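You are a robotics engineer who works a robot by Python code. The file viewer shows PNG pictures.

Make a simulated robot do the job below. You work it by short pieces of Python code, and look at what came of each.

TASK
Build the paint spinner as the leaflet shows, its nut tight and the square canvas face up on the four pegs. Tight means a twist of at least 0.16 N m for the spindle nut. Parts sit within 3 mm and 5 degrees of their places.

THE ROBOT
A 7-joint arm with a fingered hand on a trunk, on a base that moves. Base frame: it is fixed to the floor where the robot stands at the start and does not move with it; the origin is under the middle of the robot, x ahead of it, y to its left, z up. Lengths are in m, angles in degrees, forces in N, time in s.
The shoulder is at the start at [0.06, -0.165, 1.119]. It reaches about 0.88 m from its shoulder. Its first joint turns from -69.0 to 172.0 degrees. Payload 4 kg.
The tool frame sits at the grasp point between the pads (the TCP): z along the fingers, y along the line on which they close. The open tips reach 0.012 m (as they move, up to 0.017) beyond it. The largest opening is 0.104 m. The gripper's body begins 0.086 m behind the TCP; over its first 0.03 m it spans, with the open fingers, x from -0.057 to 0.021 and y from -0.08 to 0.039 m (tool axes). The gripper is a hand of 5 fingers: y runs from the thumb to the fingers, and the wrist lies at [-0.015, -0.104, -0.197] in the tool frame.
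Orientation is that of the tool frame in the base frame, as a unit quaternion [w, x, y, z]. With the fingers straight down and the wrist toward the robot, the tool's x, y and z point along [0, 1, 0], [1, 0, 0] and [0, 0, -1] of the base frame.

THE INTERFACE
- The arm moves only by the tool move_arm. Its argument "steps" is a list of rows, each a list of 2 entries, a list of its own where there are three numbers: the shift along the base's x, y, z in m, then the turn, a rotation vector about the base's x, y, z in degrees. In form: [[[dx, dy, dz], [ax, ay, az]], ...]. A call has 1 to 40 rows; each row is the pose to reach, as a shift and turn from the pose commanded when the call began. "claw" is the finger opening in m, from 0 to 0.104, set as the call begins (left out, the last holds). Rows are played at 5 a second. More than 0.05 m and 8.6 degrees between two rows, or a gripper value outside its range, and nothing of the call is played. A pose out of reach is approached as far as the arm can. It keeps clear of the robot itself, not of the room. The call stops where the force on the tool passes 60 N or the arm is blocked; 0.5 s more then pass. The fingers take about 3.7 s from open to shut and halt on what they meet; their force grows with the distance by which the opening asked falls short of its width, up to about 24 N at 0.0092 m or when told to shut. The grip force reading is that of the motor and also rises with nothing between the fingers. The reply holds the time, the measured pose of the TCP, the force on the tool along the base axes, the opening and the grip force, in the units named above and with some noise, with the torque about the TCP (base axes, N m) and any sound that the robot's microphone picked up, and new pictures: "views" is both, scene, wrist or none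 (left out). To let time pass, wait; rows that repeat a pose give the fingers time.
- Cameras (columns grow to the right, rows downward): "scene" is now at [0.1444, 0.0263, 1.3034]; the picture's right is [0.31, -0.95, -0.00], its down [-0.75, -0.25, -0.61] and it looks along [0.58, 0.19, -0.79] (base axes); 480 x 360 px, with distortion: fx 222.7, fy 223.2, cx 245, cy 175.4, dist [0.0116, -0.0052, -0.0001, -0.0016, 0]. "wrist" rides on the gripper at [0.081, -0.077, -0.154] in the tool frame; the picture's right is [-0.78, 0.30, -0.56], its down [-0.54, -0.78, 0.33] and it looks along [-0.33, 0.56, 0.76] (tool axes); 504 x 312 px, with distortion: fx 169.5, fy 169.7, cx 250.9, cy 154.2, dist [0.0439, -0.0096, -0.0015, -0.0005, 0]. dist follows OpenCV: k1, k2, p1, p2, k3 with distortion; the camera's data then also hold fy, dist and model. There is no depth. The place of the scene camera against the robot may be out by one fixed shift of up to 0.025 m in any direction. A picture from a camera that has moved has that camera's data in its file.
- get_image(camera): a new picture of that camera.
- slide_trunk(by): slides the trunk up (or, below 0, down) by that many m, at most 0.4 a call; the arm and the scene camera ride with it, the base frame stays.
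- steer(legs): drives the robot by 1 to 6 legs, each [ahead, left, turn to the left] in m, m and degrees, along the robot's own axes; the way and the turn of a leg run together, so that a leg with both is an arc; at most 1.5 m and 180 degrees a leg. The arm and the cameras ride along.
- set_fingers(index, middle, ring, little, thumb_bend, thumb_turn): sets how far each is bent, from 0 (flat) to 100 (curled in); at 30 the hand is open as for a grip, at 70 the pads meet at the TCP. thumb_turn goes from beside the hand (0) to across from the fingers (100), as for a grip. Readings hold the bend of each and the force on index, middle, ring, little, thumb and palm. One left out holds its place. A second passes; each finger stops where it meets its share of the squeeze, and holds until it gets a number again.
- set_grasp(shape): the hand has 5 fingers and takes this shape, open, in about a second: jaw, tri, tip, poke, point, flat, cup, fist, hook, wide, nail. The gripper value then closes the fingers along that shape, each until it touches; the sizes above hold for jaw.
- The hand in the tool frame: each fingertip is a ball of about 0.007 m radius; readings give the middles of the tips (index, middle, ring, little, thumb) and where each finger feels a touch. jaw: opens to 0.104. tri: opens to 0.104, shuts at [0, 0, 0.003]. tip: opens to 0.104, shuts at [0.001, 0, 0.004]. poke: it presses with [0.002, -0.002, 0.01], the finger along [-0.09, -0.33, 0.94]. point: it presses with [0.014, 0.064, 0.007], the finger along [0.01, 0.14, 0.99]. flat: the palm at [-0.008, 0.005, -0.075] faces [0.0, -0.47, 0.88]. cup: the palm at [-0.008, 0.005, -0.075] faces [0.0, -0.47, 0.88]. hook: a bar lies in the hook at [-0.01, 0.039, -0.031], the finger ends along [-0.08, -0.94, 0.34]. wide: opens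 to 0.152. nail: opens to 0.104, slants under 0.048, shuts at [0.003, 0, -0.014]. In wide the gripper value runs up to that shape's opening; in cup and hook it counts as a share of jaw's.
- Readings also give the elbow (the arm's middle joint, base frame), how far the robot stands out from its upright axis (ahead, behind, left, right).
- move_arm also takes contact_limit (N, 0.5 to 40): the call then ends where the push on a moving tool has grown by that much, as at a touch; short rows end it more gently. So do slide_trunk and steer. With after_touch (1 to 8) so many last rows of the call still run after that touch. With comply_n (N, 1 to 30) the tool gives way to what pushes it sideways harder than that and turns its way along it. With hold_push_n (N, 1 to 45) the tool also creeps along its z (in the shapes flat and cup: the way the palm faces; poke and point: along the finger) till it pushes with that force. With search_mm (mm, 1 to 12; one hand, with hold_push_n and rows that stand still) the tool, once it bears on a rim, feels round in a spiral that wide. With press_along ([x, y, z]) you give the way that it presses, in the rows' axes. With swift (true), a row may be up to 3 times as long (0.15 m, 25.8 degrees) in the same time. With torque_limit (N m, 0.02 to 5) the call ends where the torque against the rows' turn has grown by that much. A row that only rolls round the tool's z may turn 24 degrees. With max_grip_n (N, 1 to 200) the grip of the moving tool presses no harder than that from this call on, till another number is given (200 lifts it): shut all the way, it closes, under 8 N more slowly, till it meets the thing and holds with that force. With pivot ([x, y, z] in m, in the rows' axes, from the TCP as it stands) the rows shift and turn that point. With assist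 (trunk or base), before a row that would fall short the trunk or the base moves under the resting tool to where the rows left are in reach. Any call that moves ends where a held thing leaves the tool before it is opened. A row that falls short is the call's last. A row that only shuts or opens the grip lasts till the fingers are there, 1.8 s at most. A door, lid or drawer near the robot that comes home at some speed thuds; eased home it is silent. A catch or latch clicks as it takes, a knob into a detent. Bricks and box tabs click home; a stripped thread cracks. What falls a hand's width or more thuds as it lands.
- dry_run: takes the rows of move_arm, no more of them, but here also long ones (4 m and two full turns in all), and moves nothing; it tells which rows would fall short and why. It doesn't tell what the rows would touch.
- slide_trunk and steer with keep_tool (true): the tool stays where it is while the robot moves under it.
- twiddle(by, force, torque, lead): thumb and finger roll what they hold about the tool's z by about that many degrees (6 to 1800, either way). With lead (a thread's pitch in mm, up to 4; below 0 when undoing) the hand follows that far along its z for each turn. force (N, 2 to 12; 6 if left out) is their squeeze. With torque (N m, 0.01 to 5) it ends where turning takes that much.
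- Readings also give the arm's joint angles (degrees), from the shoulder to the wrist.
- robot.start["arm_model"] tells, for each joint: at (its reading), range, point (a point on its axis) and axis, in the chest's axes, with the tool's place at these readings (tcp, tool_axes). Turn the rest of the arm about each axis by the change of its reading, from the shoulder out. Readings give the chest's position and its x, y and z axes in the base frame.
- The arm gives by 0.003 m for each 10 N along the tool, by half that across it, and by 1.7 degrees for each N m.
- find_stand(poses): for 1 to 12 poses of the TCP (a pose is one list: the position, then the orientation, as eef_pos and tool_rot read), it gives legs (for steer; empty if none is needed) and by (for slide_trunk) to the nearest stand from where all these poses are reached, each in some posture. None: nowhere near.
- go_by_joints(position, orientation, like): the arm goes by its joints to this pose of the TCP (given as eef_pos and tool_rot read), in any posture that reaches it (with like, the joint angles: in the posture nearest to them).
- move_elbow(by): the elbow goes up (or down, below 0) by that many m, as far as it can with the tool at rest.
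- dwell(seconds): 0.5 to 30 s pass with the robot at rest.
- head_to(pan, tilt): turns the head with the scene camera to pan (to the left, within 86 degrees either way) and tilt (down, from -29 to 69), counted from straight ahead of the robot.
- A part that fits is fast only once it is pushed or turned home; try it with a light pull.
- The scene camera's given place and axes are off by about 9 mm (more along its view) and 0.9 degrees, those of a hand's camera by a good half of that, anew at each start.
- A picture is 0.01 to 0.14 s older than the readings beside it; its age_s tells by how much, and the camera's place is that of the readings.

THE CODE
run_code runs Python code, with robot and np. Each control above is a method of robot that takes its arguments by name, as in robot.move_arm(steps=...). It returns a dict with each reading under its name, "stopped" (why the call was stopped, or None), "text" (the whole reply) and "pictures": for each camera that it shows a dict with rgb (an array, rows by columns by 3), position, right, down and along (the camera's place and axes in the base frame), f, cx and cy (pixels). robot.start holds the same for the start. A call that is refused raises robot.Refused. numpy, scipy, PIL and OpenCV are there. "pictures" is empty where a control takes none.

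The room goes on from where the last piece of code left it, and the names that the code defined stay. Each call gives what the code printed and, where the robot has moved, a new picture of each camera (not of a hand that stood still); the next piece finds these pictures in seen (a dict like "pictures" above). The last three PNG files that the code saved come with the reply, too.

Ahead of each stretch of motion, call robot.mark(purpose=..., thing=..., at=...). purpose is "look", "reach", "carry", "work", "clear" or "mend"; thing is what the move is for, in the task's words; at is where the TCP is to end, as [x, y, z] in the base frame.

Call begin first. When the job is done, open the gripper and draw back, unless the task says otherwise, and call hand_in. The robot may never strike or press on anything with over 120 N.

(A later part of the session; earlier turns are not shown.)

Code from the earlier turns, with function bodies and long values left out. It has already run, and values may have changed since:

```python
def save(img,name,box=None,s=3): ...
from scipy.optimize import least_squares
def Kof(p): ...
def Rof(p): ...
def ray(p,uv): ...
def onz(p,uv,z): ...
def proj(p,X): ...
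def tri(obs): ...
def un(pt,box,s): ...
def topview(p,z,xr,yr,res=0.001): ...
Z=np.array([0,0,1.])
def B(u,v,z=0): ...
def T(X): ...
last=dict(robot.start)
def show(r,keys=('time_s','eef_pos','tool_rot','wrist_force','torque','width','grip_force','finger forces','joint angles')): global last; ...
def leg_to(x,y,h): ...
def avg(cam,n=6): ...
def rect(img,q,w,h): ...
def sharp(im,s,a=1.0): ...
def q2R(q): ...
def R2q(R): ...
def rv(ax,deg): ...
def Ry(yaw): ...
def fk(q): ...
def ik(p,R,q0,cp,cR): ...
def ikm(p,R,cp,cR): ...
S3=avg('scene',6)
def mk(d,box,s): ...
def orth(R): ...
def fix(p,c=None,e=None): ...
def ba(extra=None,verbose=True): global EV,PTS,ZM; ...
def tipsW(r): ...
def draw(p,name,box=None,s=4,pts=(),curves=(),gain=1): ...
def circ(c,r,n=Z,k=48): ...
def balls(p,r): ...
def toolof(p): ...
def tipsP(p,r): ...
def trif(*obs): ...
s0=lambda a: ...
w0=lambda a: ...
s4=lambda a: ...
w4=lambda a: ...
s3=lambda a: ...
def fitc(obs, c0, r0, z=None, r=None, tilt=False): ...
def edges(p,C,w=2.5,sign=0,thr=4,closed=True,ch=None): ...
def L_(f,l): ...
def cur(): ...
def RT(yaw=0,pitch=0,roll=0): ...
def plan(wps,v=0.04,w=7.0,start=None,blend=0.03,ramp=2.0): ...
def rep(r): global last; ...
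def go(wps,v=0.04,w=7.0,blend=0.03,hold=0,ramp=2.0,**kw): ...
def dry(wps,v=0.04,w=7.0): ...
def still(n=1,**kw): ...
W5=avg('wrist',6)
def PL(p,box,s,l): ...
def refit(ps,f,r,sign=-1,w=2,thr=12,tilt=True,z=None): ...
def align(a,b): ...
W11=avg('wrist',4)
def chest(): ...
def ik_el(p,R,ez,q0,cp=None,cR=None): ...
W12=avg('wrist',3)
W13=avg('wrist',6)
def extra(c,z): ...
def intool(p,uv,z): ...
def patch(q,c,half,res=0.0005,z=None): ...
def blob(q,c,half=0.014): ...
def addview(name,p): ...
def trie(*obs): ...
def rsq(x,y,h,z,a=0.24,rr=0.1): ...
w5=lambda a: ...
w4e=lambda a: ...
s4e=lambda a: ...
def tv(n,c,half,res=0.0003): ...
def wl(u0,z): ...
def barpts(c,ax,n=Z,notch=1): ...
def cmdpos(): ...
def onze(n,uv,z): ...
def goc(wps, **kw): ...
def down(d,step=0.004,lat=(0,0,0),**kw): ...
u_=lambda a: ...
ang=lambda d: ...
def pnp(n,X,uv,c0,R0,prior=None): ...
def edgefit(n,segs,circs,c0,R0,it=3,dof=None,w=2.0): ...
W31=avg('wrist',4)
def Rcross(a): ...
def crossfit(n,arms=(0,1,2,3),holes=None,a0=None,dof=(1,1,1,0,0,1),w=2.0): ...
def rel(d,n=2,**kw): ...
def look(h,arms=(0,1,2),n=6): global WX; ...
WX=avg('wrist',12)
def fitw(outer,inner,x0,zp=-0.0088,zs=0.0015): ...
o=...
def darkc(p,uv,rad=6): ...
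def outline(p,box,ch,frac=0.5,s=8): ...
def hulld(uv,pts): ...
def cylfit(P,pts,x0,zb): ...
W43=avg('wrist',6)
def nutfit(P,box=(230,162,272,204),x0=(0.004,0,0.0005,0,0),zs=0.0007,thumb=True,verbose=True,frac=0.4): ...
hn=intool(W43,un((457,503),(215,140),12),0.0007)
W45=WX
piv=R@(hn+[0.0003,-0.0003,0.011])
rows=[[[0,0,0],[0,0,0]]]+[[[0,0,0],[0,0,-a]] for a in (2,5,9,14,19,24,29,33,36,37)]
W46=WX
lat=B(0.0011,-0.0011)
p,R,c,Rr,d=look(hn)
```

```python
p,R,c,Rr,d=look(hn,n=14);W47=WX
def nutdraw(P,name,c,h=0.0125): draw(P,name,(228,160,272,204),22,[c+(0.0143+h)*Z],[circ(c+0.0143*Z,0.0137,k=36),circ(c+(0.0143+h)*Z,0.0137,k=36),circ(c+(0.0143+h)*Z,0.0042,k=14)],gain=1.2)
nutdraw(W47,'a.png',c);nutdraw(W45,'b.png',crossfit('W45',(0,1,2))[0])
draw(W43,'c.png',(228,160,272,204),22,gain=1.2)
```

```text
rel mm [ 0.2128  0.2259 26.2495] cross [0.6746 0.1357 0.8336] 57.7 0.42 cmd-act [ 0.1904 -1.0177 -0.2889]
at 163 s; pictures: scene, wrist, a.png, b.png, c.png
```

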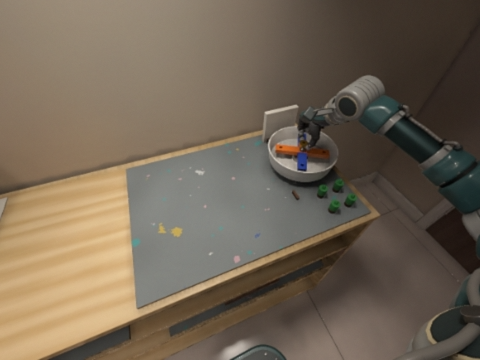

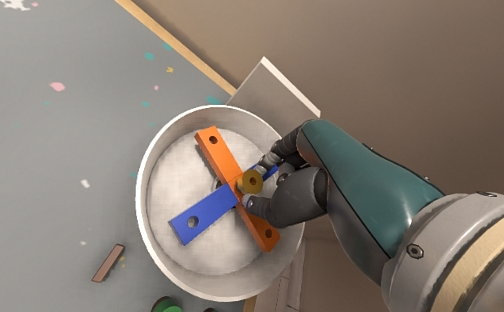

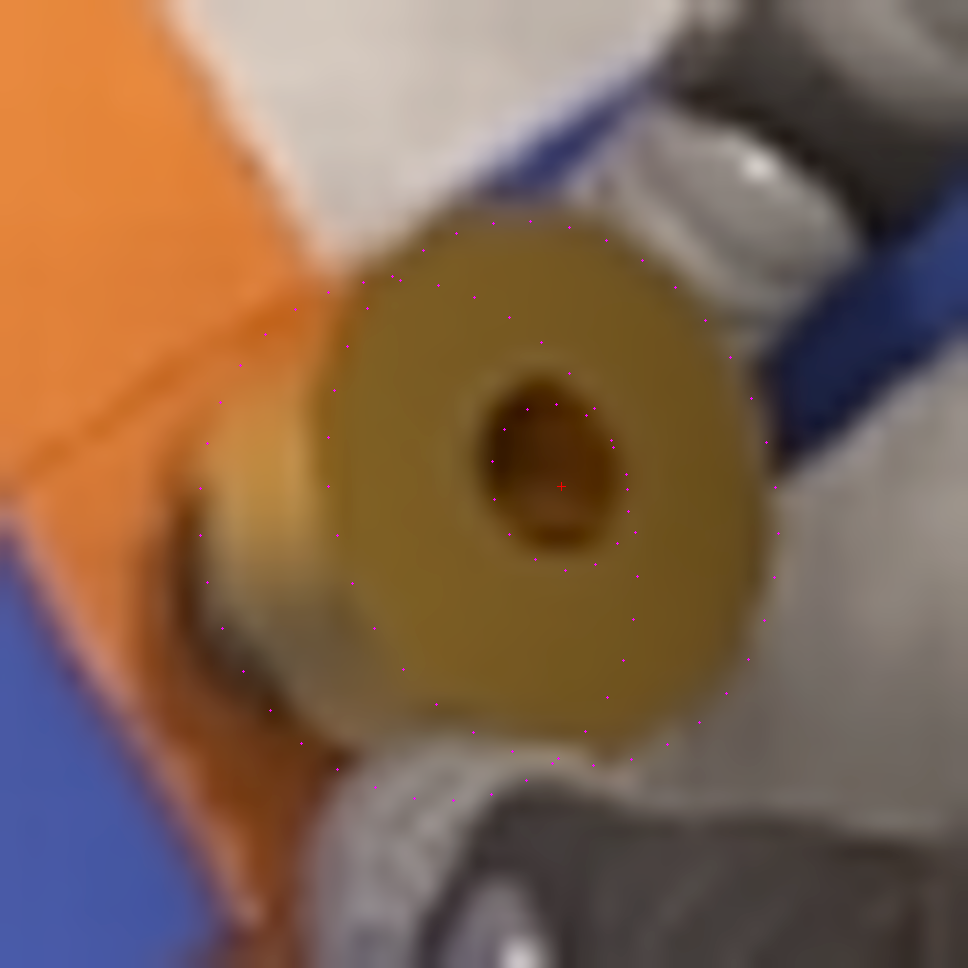

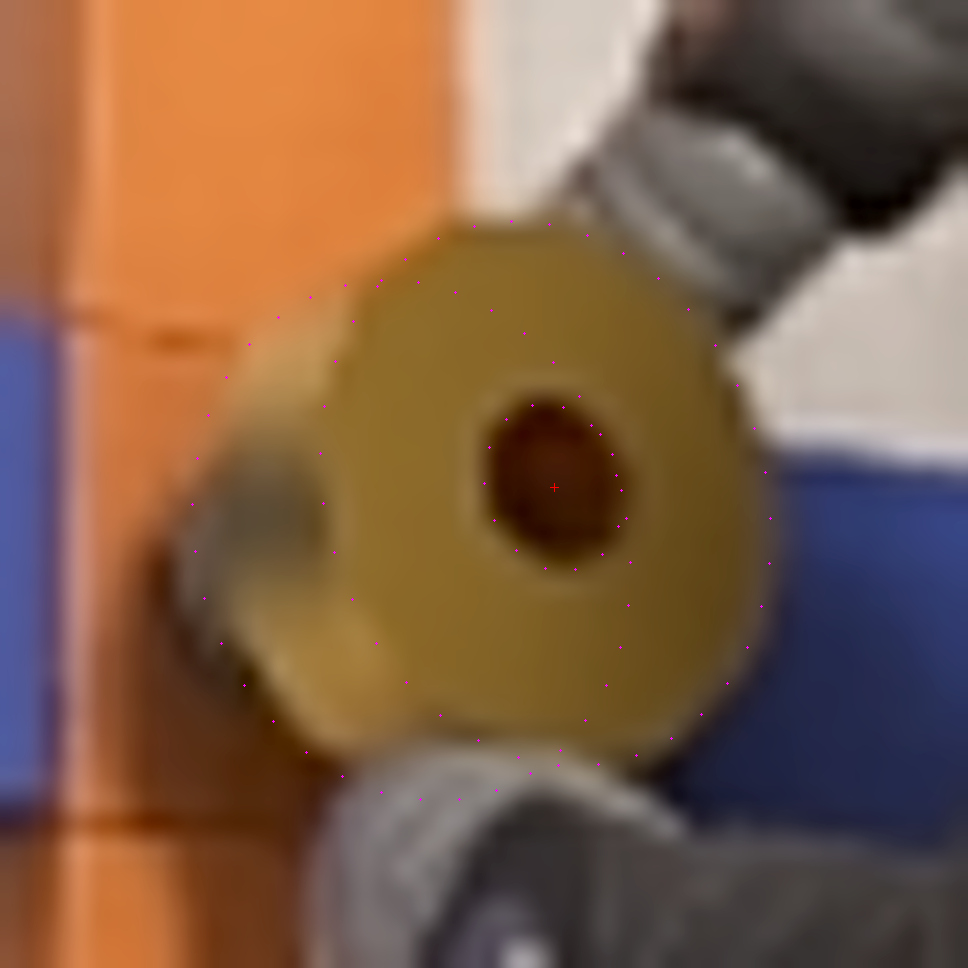

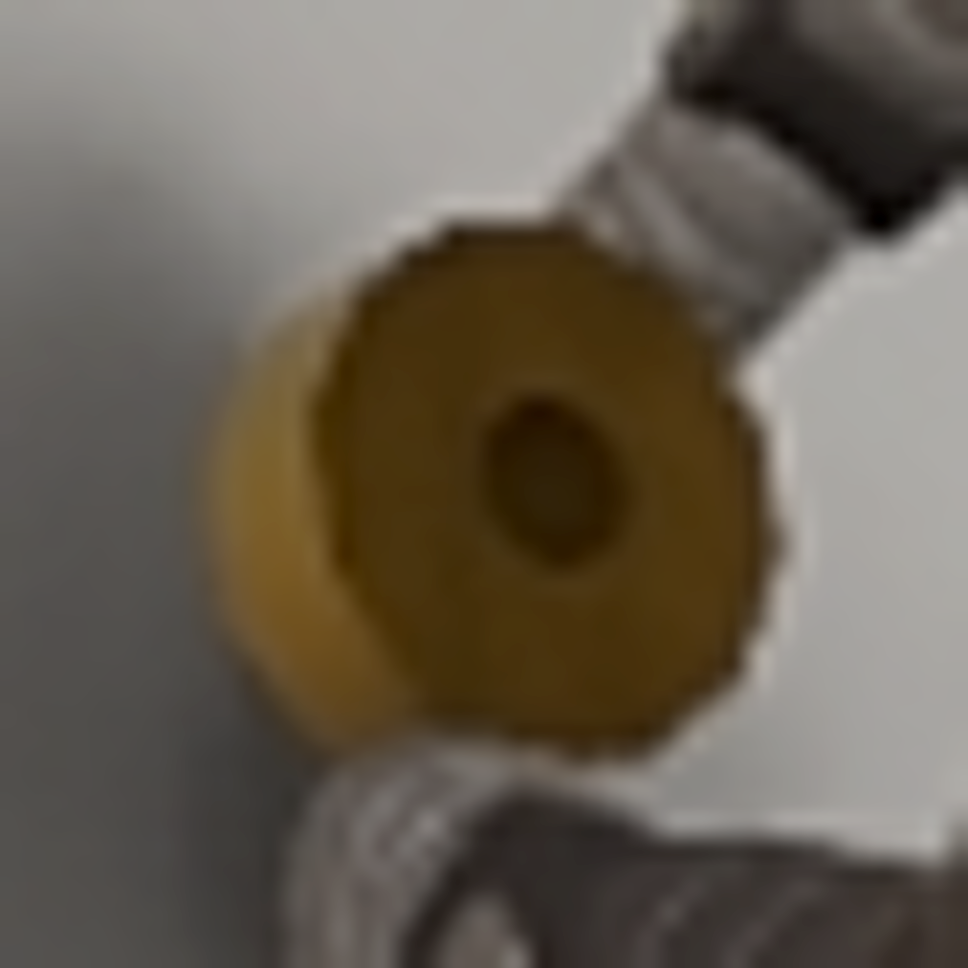

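```python
def nutrel(h=0.0263):
    global WX
    p,R,c,Rr,d=look(hn,n=8);uv=darkc(WX,np.array([252.7,181.2]),5.5)
    X=onz(fix(WX),uv,c[2]+h);print('hole px',uv,'nut rel',T(X-c)*1e3,'in tool',R.T@(X-p)*1e3);nutdraw(WX,'a.png',c,0.012);return p,R,c
lat=B(-0.001,-0.0013)
r=rep(robot.move_arm(steps=[[(lat*k).tolist(),[0,0,0]] for k in (.35,.7,1,1,1)],hold_push_n=1.5))
p,R,c=nutrel()
```

```text
t 164.2 stop: None | uvz [0.6726 0.1301 0.8598] yaw -1.6 zax [-0.003 -0.    -1.   ] F [-0.4  0.5  0.6] M [-0.01 -0.   -0.01] w 0.0204 g 5.2 ff [4.1, 0.1, 0.0, 0.1, 4.4, 0.0] q [23.1, 66.8, -15.6, 99.3, 59.1, -66.7, 17.6] elb [0.26 0.06 1.  ]
   > mean force: [0.25, 0.12, 0.67]
   > touch: [[0.0017, 0.0116, 0.0038], -, -, -, [0.002, -0.012, 0.0031]]
   > joints allow a turn about the tool's z of: [80.0, -170.0]
rel mm [-0.6564 -1.4565 26.217 ] cross [0.6752 0.1346 0.8333] 57.7 0.4 cmd-act [-0.4933  0.4752  0.0417]
hole px [252.4262 180.3657] nut rel [ 0.333 -0.761 26.3  ] in tool [4.3244 2.8354 0.6134]
at 164 s; pictures: scene, wrist, a.png
```

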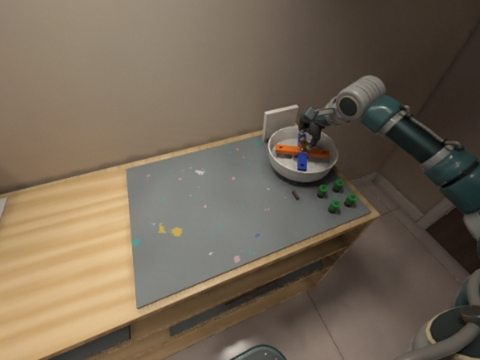

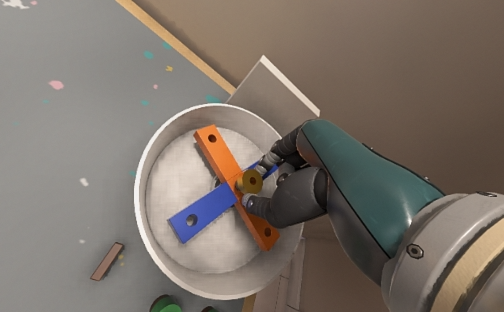

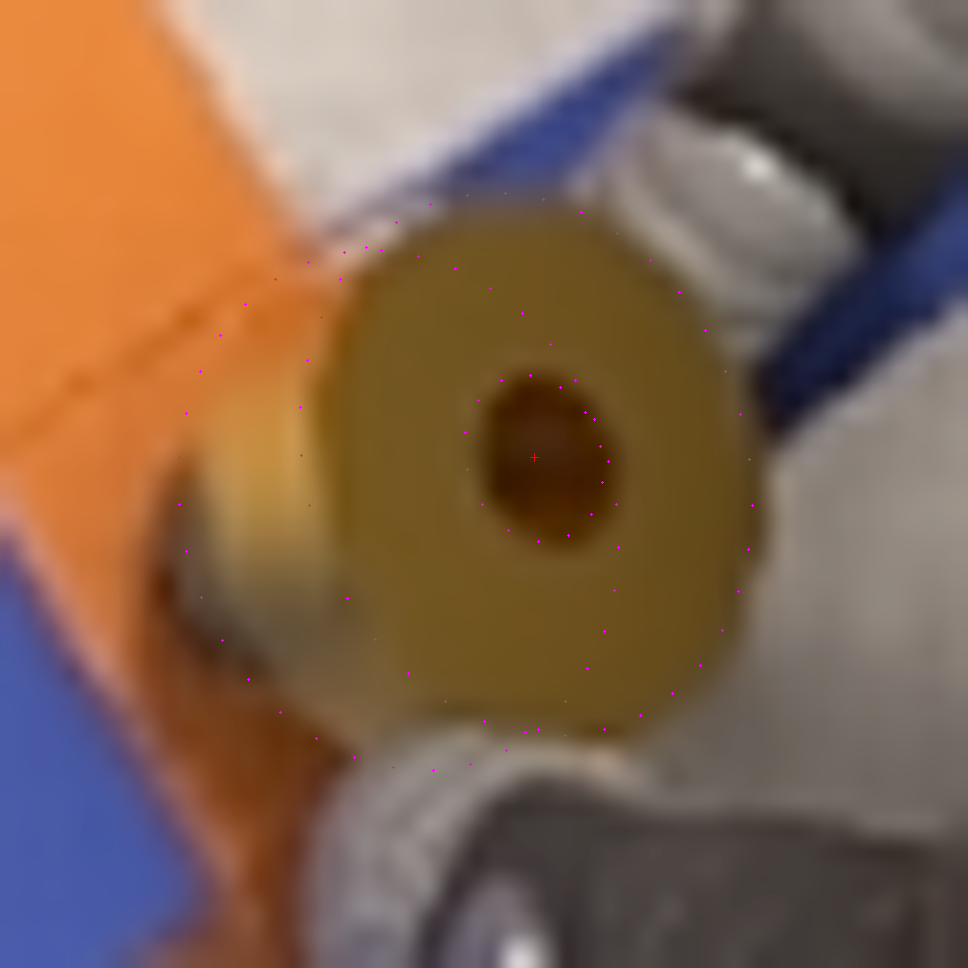

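```python
hn=np.array([0.0043,0.0028,0.0006]);piv=R@(hn+[0,0,0.012]);lat=B(-0.0001,0.0003)
rows=[[lat.tolist(),[0,0,0]]]*3+[[lat.tolist(),[0,0,-a]] for a in (2,5,9,13,17,21,24,25)]
r=rep(robot.move_arm(steps=rows,pivot=piv.tolist(),hold_push_n=3,torque_limit=0.2))
p,R,c=nutrel()
```

```text
t 166.9 stop: None | uvz [0.6711 0.1323 0.8586] yaw -26.8 zax [-0.002 -0.001 -1.   ] F [ 1.1 -0.3  1.6] M [-0.01 -0.04  0.02] w 0.0193 g 11.7 ff [7.7, 0.1, 0.0, 0.1, 7.0, 0.0] q [25.7, 62.0, -17.9, 104.4, 40.0, -80.3, 47.1] elb [0.27 0.07 0.98]
   > touch: [[0.003, 0.0104, 0.0037], -, -, -, [0.0036, -0.012, 0.0035]]
   > joints allow a turn about the tool's z of: [140.0, -190.0]
rel mm [ 0.5789  0.3459 25.6705] cross [0.6757 0.1341 0.8313] 57.8 0.44 cmd-act [-1.2294 -0.1187 -0.2014]
hole px [251.7687 179.7713] nut rel [ 1.0902  1.634  26.3   ] in tool [ 5.6788  2.6722 -0.0318]
at 167 s; pictures: scene, wrist, a.png
```

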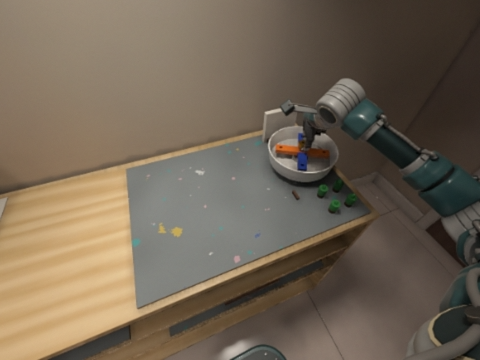

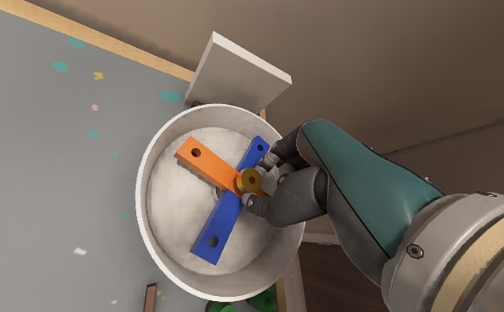

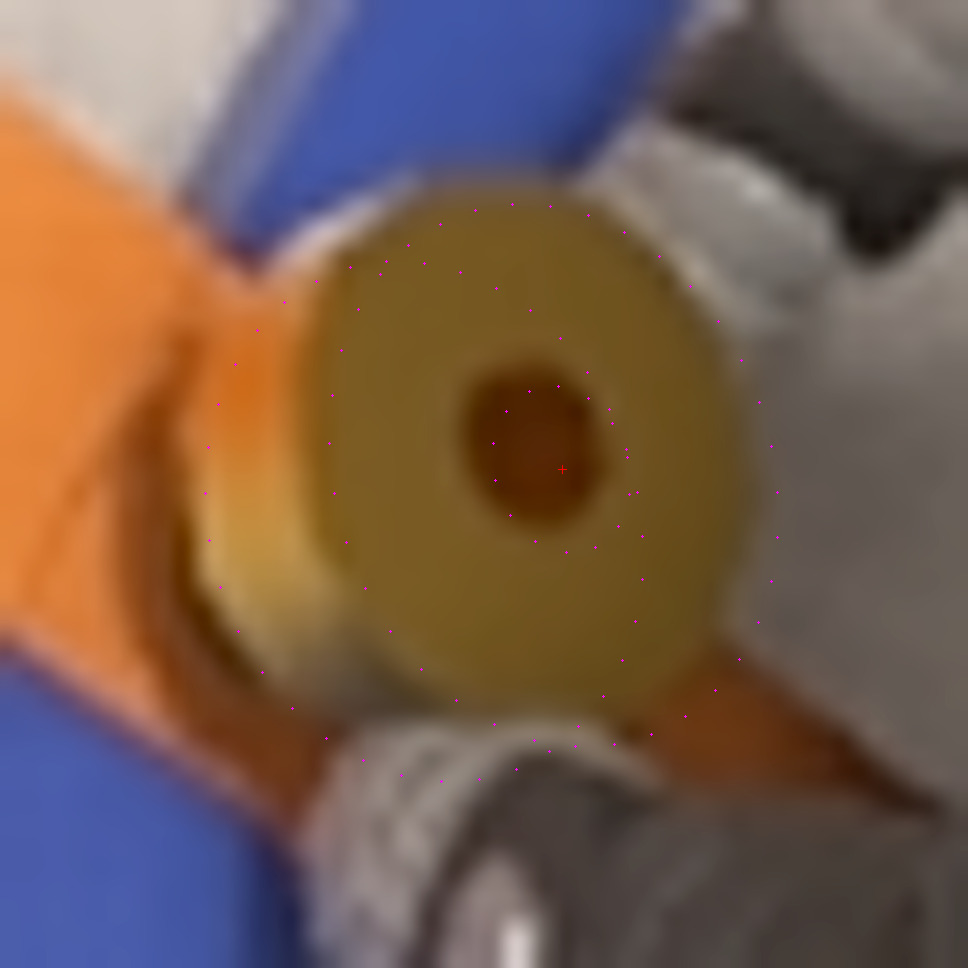

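```python
oo=[('W40',un((462,555),(215,140),12)),('W39',un((410,534),(205,140),11)),('W41',(252.98,184.63)),('W13',darkc(W13,np.array([249.,283]),6)),('W11',darkc(W11,np.array([255.,286]),6)),('W12',darkc(W12,np.array([279.,296.5]),8)),('S0',un((251,353),(140,70),5)),('S3',un((1093,524),(0,0),3))]+o[2:]
print(trie(*oo))
f=fitc([(W31,[un(a,(130,280),14) for a in [(150,375),(310,215),(478,145),(618,160),(705,265),(716,440)]])],(0.5,0.533,0.783),0.014,z=0.783);print(f)
print(last['fingertips'])
for z in (0,-0.0033,-0.005): print(intool(WX,np.array([251.77,179.77]),z)*1e3,intool(W43,np.array([252.58,181.4]),z)*1e3)
draw(S3,'a.png',(350,162,380,190),30);draw(W5,'b.png',(0,200,30,240),24,gain=1.3)
```

```text
(array([0.5004, 0.5339, 0.7832]), [array([ 0.2, -0.2]), array([0.4, 0.4]), array([ 1.3, -0.7]), array([-0.2, -0.3]), array([-0.2, -0.7]), array([-0.1,  0.9]), array([-0.1,  0.4]), array([0.2, 0.2]), array([-0.1, -0.1]), array([-0.2, -0. ])])
(array([0.4998, 0.5344, 0.783 ]), np.float64(0.014417145873458216), array([0., 0., 1.]), np.float64(0.09220965204460112))
[[0.001, 0.0149, 0.0032], [-0.0088, -0.003, -0.0593], [-0.0241, -0.0052, -0.0643], [-0.0365, -0.0058, -0.07], [-0.0004, -0.0161, 0.0036]]
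[5.6612 2.6916 0.    ] [4.0491 1.5263 0.    ]
[ 7.3821  0.9103 -3.3   ] [ 5.8052 -0.2296 -3.3   ]
[ 8.2687 -0.0073 -5.    ] [ 6.7099 -1.1341 -5.    ]
at 167 s; pictures: a.png, b.png
```

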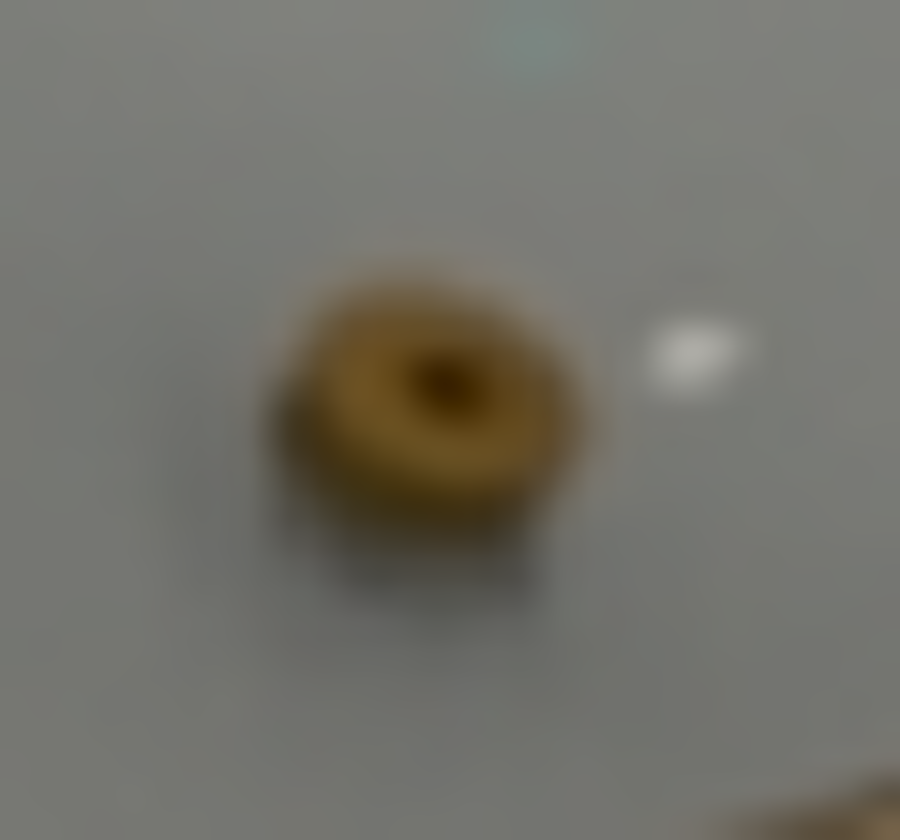

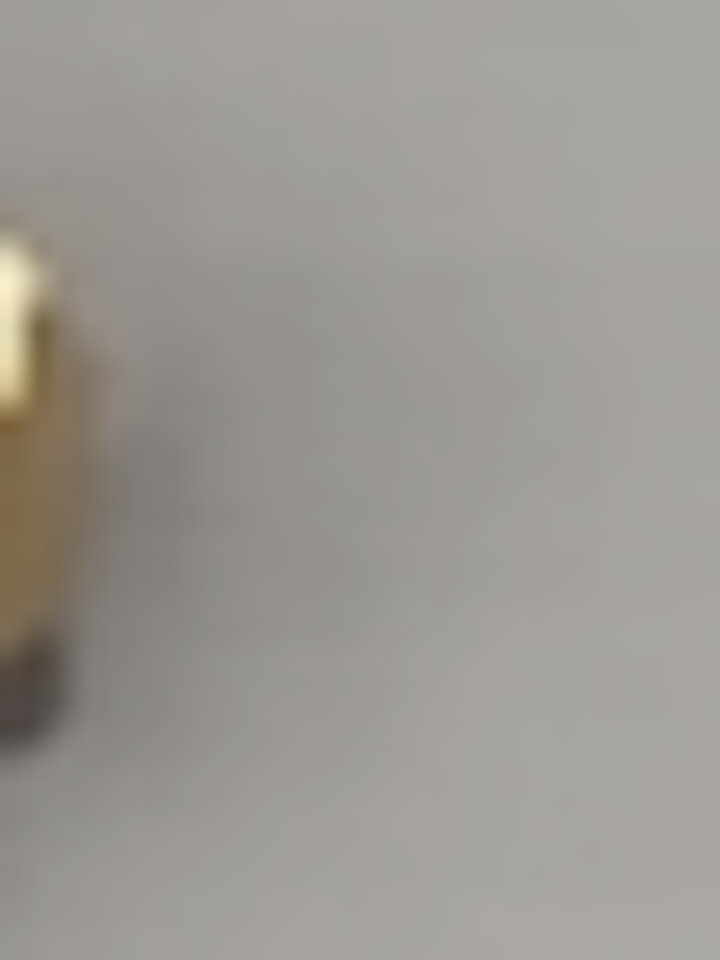

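```python
robot.mark(purpose='mend',thing='spindle nut',at=(p+B(-0.0004,-0.0038,0)).tolist())
def nutrel(zt=-0.0033,arms=(0,1,3)):
    global WX
    WX=avg('wrist',8);p,R=toolof(WX);c,Rr,e=crossfit('WX',arms);uv=darkc(WX,np.array([252.,180.5]),5.5)
    h=intool(WX,uv,zt);d=T(p+R@h-c)*1e3;print('hole px',uv,'in tool',h*1e3,'nut top rel',d,'cross',T(c),round(ang(T(Rr[:,0])),1),round(e,2))
    X=c+d[2]*1e-3*Z;draw(WX,'a.png',(228,160,272,204),22,[X],[circ(X,0.0139,k=36),circ(X-0.011*Z,0.0139,k=36),circ(X,0.0042,k=14)],gain=1.2);return p,R,c,d
p,R,c,d=nutrel()
lat=B(0.15-d[0],-0.3-d[1])*1e-3
r=rep(robot.move_arm(steps=[[[0,0,0.0015],[0,0,0]],[[0,0,0.003],[0,0,0]],[(lat*.5+0.003*Z).tolist(),[0,0,0]],[(lat+0.0025*Z).tolist(),[0,0,0]]],max_grip_n=7))
p,R,c,d=nutrel()
```

```text
hole px [251.7592 179.7878] in tool [ 7.3874  0.8851 -3.3   ] nut top rel [ 0.6034  4.0405 29.2715] cross [0.6753 0.134  0.8316] 57.5 0.43
t 168.4 stop: stopped in row 4: the held thing left the tool; the commanded pose is now the measured one | uvz [0.6705 0.1289 0.8605] yaw -26.8 zax [-0.003 -0.003 -1.   ] F [ 0.1 -0.7  0.7] M [ 0.04 -0.01 -0.01] w 0.0153 g 0.0 ff [0.1, 0.0, 0.1, 0.0, 0.1, 0.0] q [25.7, 62.4, -17.6, 104.1, 40.6, -80.3, 46.6] elb [0.27 0.07 0.98]
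   > joints allow a turn about the tool's z of: [140.0, -190.0]
   > stopped in row 4: the held thing left the tool; the commanded pose is now the measured one
hole px [248.6299 178.5066] in tool [11.4447  0.1657 -3.3   ] nut top rel [ 0.9069  3.4361 30.9265] cross [0.6739 0.1357 0.8332] 57.5 0.37
at 169 s; pictures: scene, wrist, a.png
```

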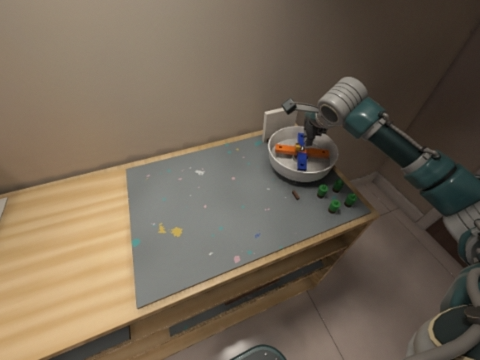

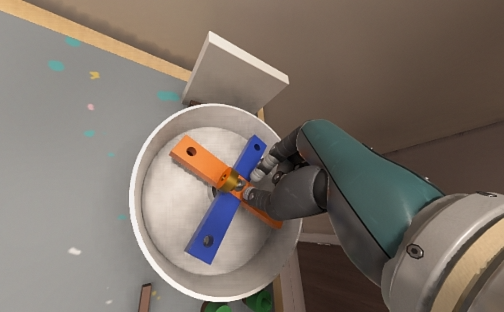

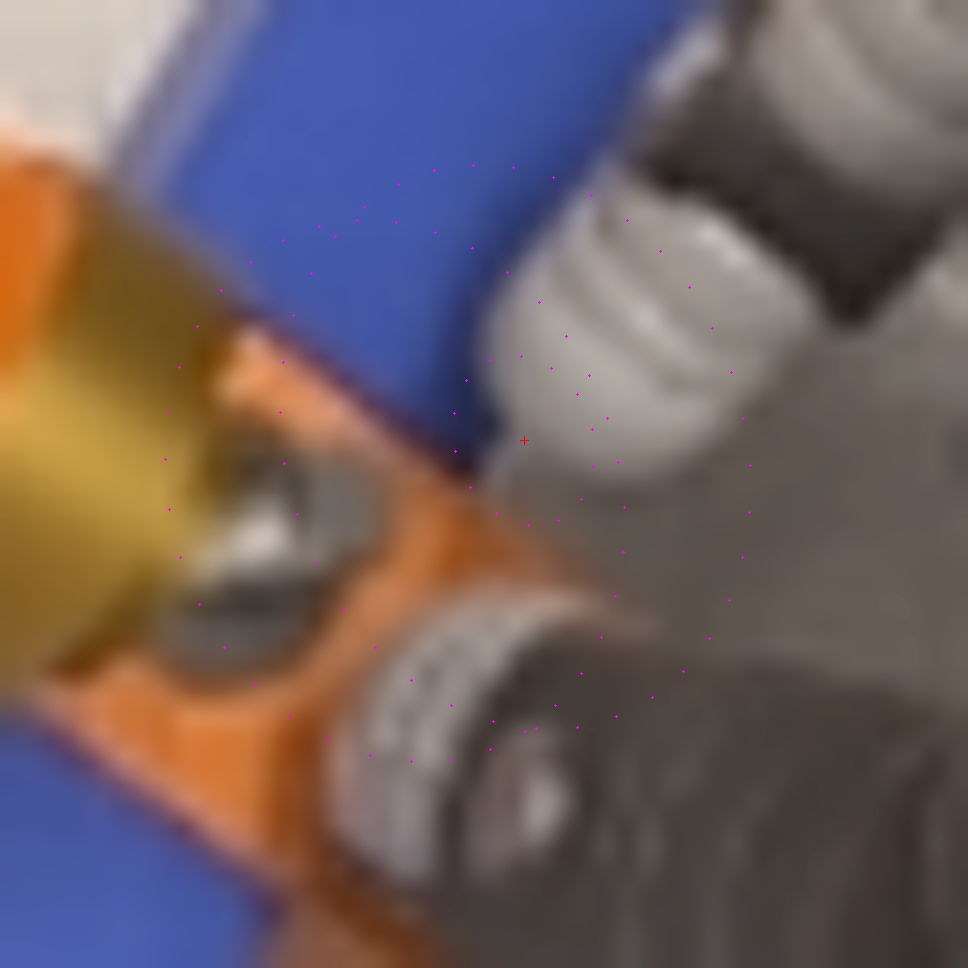

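```python
W48=avg('wrist',12);S48=avg('scene',12)
draw(W48,'a.png',(205,152,265,208),18,gain=1.2);draw(S48,'b.png',(280,132,320,168),26,gain=1.2)
```

```text
at 169 s; pictures: a.png, b.png
```

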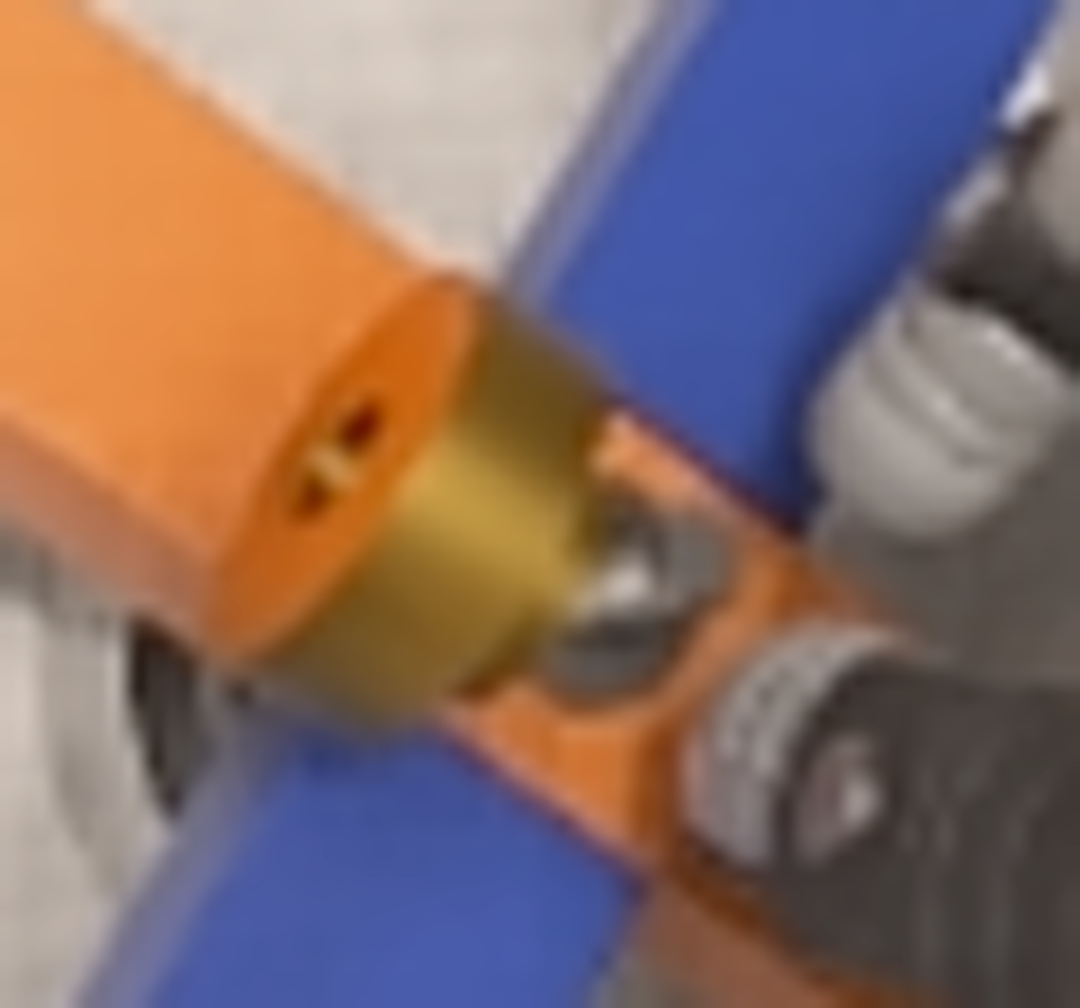

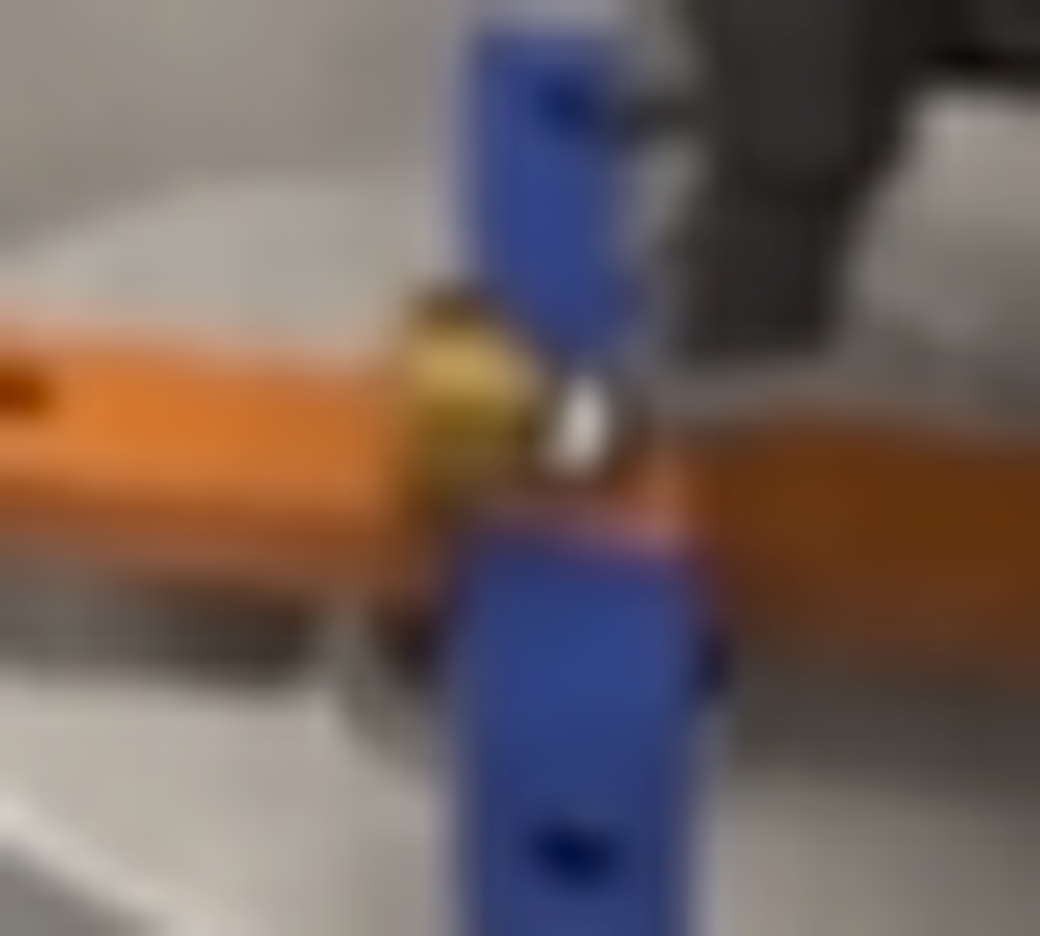

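```python
c,Rr,e=crossfit('W48',(0,1,3));q=fix(W48);u_=lambda a:un(a,(205,152),18)
fc=onz(q,u_((335,463)),c[2]+0.0139);print(T(fc-c)*1e3)
face=np.array([u_(a) for a in [(452,274),(478,305),(455,410),(400,500),(320,600),(225,660),(205,615),(250,490),(330,370),(410,290)]])
back=np.array([u_(a) for a in [(612,400),(590,480),(545,610),(450,700),(385,738)]])
def f(x):
    a=B(np.cos(x[0]),np.sin(x[0]));cc=fc+B(x[2],x[3])
    return np.r_[hulld(proj(q,circ(cc,0.0141,a)),face),hulld(proj(q,circ(cc-a*x[1],0.0141,a)),back),x[2:]/0.0004]
s=least_squares(f,[1.0,0.012,0,0],x_scale=[.1,.001,.001,.001]);x=s.x;print(np.degrees(x[0]),x[1:]*1e3,s.fun.round(1))
na=B(np.cos(x[0]),np.sin(x[0]));fc=fc+B(x[2],x[3]);NA=np.degrees(x[0])
draw(W48,'a.png',(205,152,265,208),18,[c+0.0143*Z],[circ(fc,0.0141,na),circ(fc-x[1]*na,0.0141,na)],gain=1.2)
nc_rel=fc-0.006*na-c;CR=B(0.6745,0.1357,0.833);nc=CR+nc_rel;print(T(nc))
for ro in (25,35,45):
    Rg=RT(NA-90,0,-ro);print(ro,T(Rg[:,2]),Rg[:,2]@na);dry([(nc+0.03*Z,Rg),(nc,Rg)])
    print([ik_el(nc,Rg,ez,last['joint angles']) for ez in (1.0,1.1)])
```

```text
[ 4.8185 24.9378 13.9   ]
61.18718943547305 [10.0672 -0.0053 -0.1238] [-0.4 -0.2  0.5  0.3  0.1 -0.6 -0.3  0.1  0.1  0.  -0.2 -0.2  1.  -0.
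 -0.6 -0.  -0.3]
[0.6764 0.1553 0.8469]
25 [-0.2037 -0.3703 -0.9063] -0.42261826174069955
7 every row is in reach
fingertips at the last pose, as now bent (base frame): [[0.7, -0.044, 0.843], [0.699, -0.025, 0.893], [0.689, -0.03, 0.907], [0.682, -0.035, 0.919], [0.686, -0.031, 0.844]]
[(array([ 50.,  56., -52., 101.,  26., -98.,  50.]), np.float64(0.0), array([0.35 , 0.094, 1.   ])), (array([ 84.,  61., -98., 101.,  42., -87.,  67.]), np.float64(0.0), array([0.367, 0.079, 1.1  ]))]
35 [-0.2764 -0.5026 -0.8192] -0.5735764363510462
8 every row is in reach
fingertips at the last pose, as now bent (base frame): [[0.7, -0.044, 0.843], [0.705, -0.019, 0.891], [0.696, -0.023, 0.906], [0.691, -0.026, 0.919], [0.686, -0.031, 0.845]]
[(array([  54.,   52.,  -59.,   98.,   21., -104.,   47.]), np.float64(0.0), array([0.372, 0.109, 1.   ])), (array([  86.,   56., -102.,   98.,   39.,  -94.,   64.]), np.float64(0.0), array([0.394, 0.098, 1.1  ]))]
45 [-0.3408 -0.6196 -0.7071] -0.7071067811865476
10 every row is in reach
fingertips at the last pose, as now bent (base frame): [[0.699, -0.044, 0.844], [0.71, -0.014, 0.887], [0.704, -0.016, 0.904], [0.7, -0.017, 0.917], [0.686, -0.031, 0.845]]
[(array([  58.,   49.,  -65.,   94.,   16., -109.,   44.]), np.float64(0.0), array([0.392, 0.124, 1.   ])), (array([  86.,   50., -106.,   94.,   38., -100.,   62.]), np.float64(0.0), array([0.418, 0.119, 1.1  ]))]
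at 169 s; pictures: scene, wrist, a.png
```

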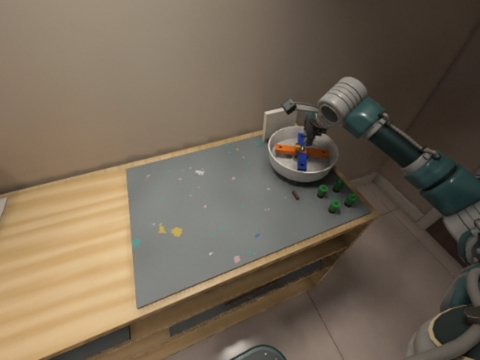

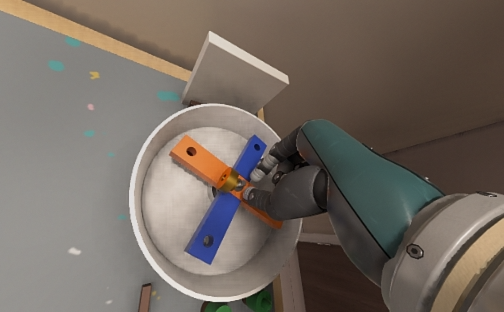

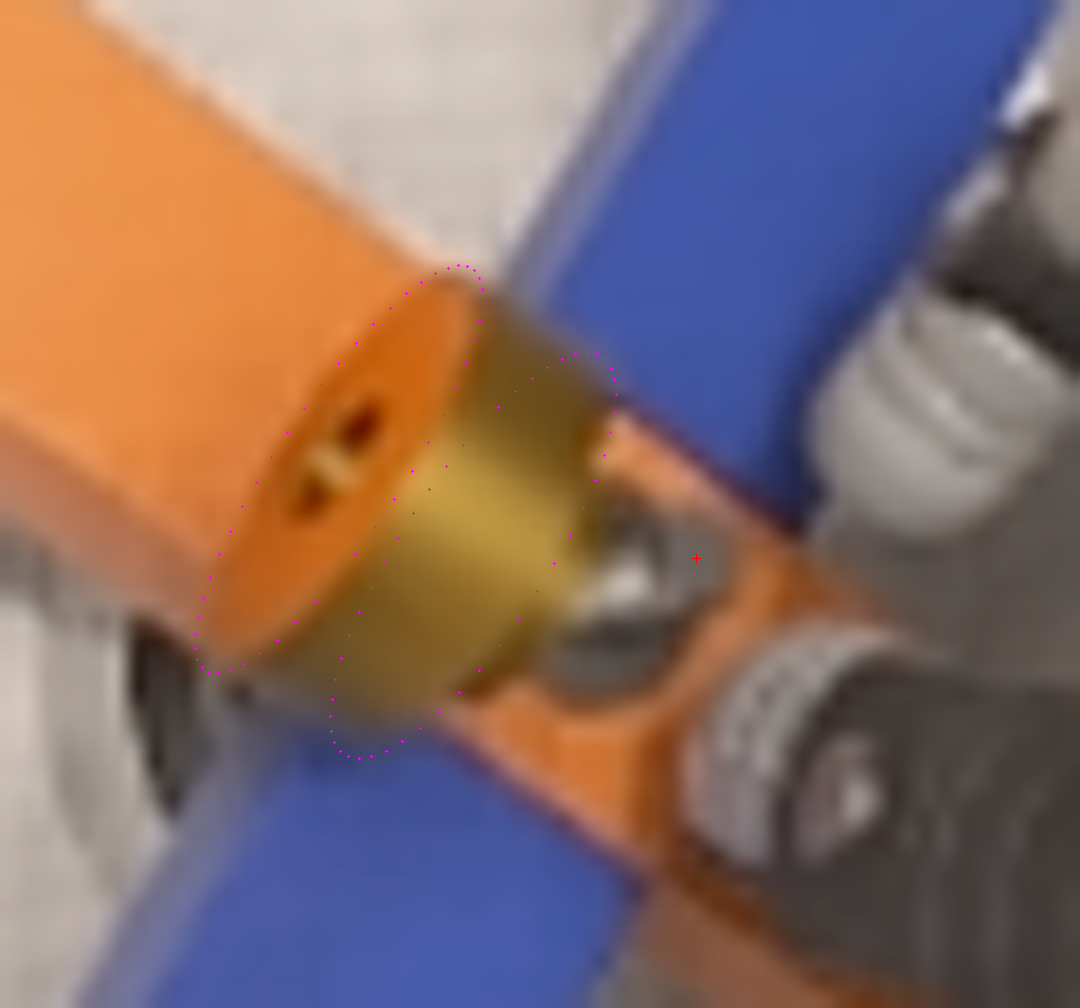

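```python
nc_rel=fc-0.005*na-c;nc=CR+nc_rel;PP=np.array([0,-0.0007,0.0035])
Rg=RT(NA-90,0,-42)
robot.mark(purpose='mend',thing='spindle nut',at=nc.tolist())
p,R=cur()
r=goc([(p+0.022*Z,R),(nc+0.032*Z-Rg@PP,Rg)],v=0.012,w=6,claw=0.046,blend=0.008);print(r['fingertips'])
W49=avg('wrist',8);S49=avg('scene',8);c,Rr,e=crossfit('W49',(0,1));print(T(c),ang(T(Rr[:,0])),e)
f_=c+nc_rel+0.005*na
draw(W49,'a.png',(190,130,290,230),10,[c+0.0143*Z,f_],[circ(f_,0.0137,na),circ(f_-0.01*na,0.0137,na)]+barpts(c,Rr[:,0],notch=-1)+barpts(c,Rr[:,1],notch=-1),gain=1.2)
```

```text
t 171.4 stop: None | uvz [0.6789 0.1577 0.8834] yaw -28.5 zax [-0.317 -0.59  -0.742] F [-0.2 -1.5 -0.8] M [0.02 0.02 0.03] w 0.0446 g 0.1 ff [0.1, 0.0, 0.0, 0.1, 0.1, 0.1] q [51.2, 45.9, -48.4, 97.4, 8.9, -113.1, 33.6] elb [0.39 0.13 0.97]
   > joints allow a turn about the tool's z of: [10.0, -140.0]
[[0.0002, 0.0298, 0.0034], [-0.0089, -0.0038, -0.0472], [-0.0253, -0.0072, -0.0553], [-0.0369, -0.0088, -0.0619], [-0.0002, -0.0309, 0.0032]]
[0.6748 0.1331 0.8332] 57.50556940038506 0.38040758886994247
at 171 s; pictures: scene, wrist, a.png
```

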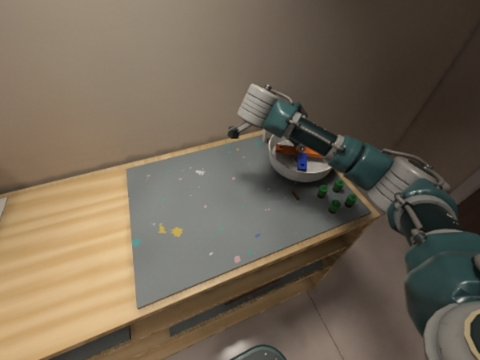

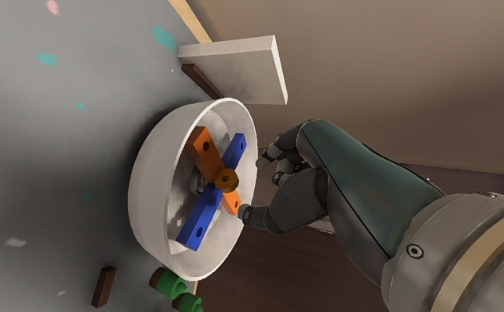

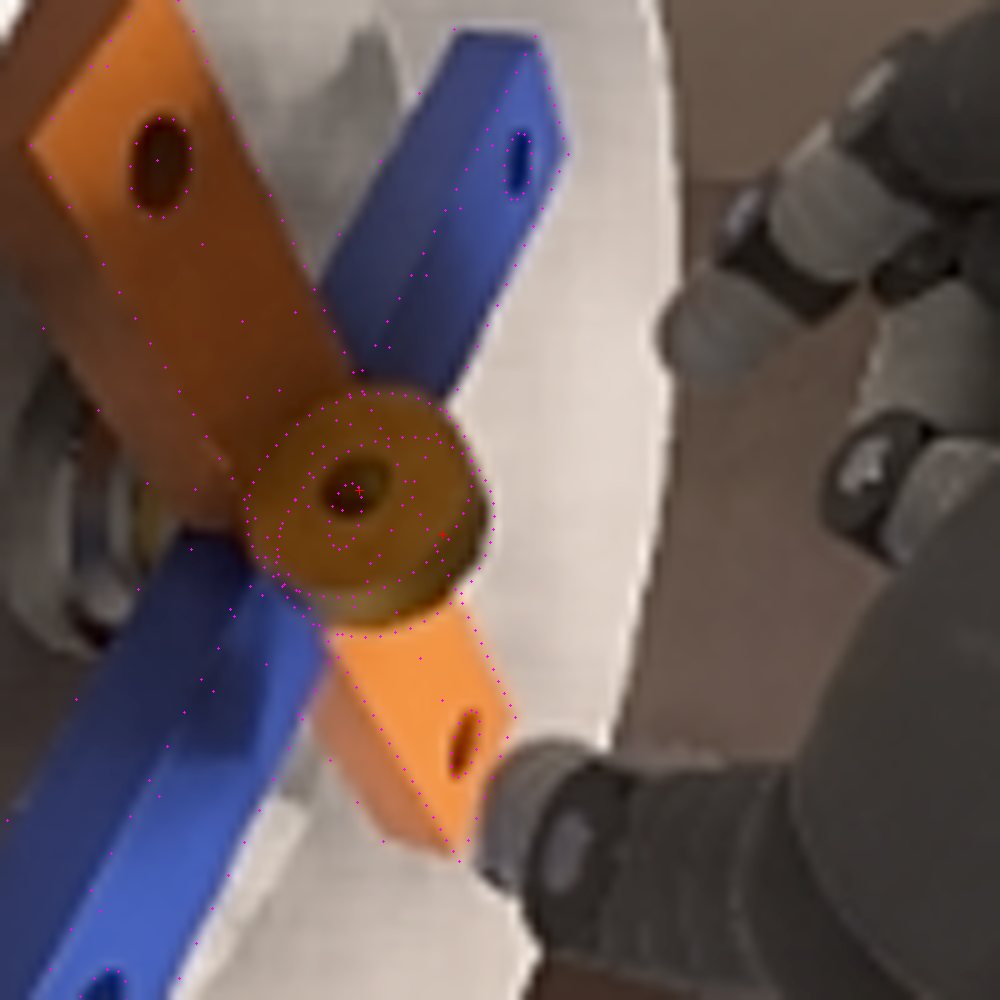

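```python
p,R=toolof(W49);d=c+nc_rel-(p+R@PP);print(T(d)*1e3)
r=rep(robot.move_arm(steps=[[(d*k).tolist(),[0,0,0]] for k in (.15,.45,.75,.93,1)]))
W50=avg('wrist',8);p,R=toolof(W50);c,Rr,e=crossfit('W50',(0,1));print(T(c),e);d=c+nc_rel-(p+R@PP);print(T(d)*1e3,'along',d@na*1e3,'y',d@R[:,1]*1e3)
f_=c+nc_rel+0.005*na
draw(W50,'a.png',(200,130,300,230),10,[f_,p+R@PP+0.005*na],[circ(f_,0.0137,na),circ(f_-0.01*na,0.0137,na)],gain=1.3)
```

```text
[ -0.4262  -2.0226 -34.0955]
t 172.6 stop: None | uvz [0.6785 0.1548 0.8497] yaw -28.7 zax [-0.319 -0.586 -0.745] F [-0.1 -0.2  0.5] M [-0.02  0.02  0.01] w 0.0446 g 0.0 ff [0.0, 0.0, 0.1, 0.0, 0.0, 0.0] q [48.0, 45.4, -49.0, 95.5, 7.5, -109.8, 36.0] elb [0.38 0.14 0.96]
   > joints allow a turn about the tool's z of: [10.0, -140.0]
[0.6745 0.1327 0.8315] 0.48865953921833144
[-0.4036 -0.8818 -0.5743] along -0.9671295328114824 y 0.06893055046205168
at 173 s; pictures: scene, wrist, a.png
```

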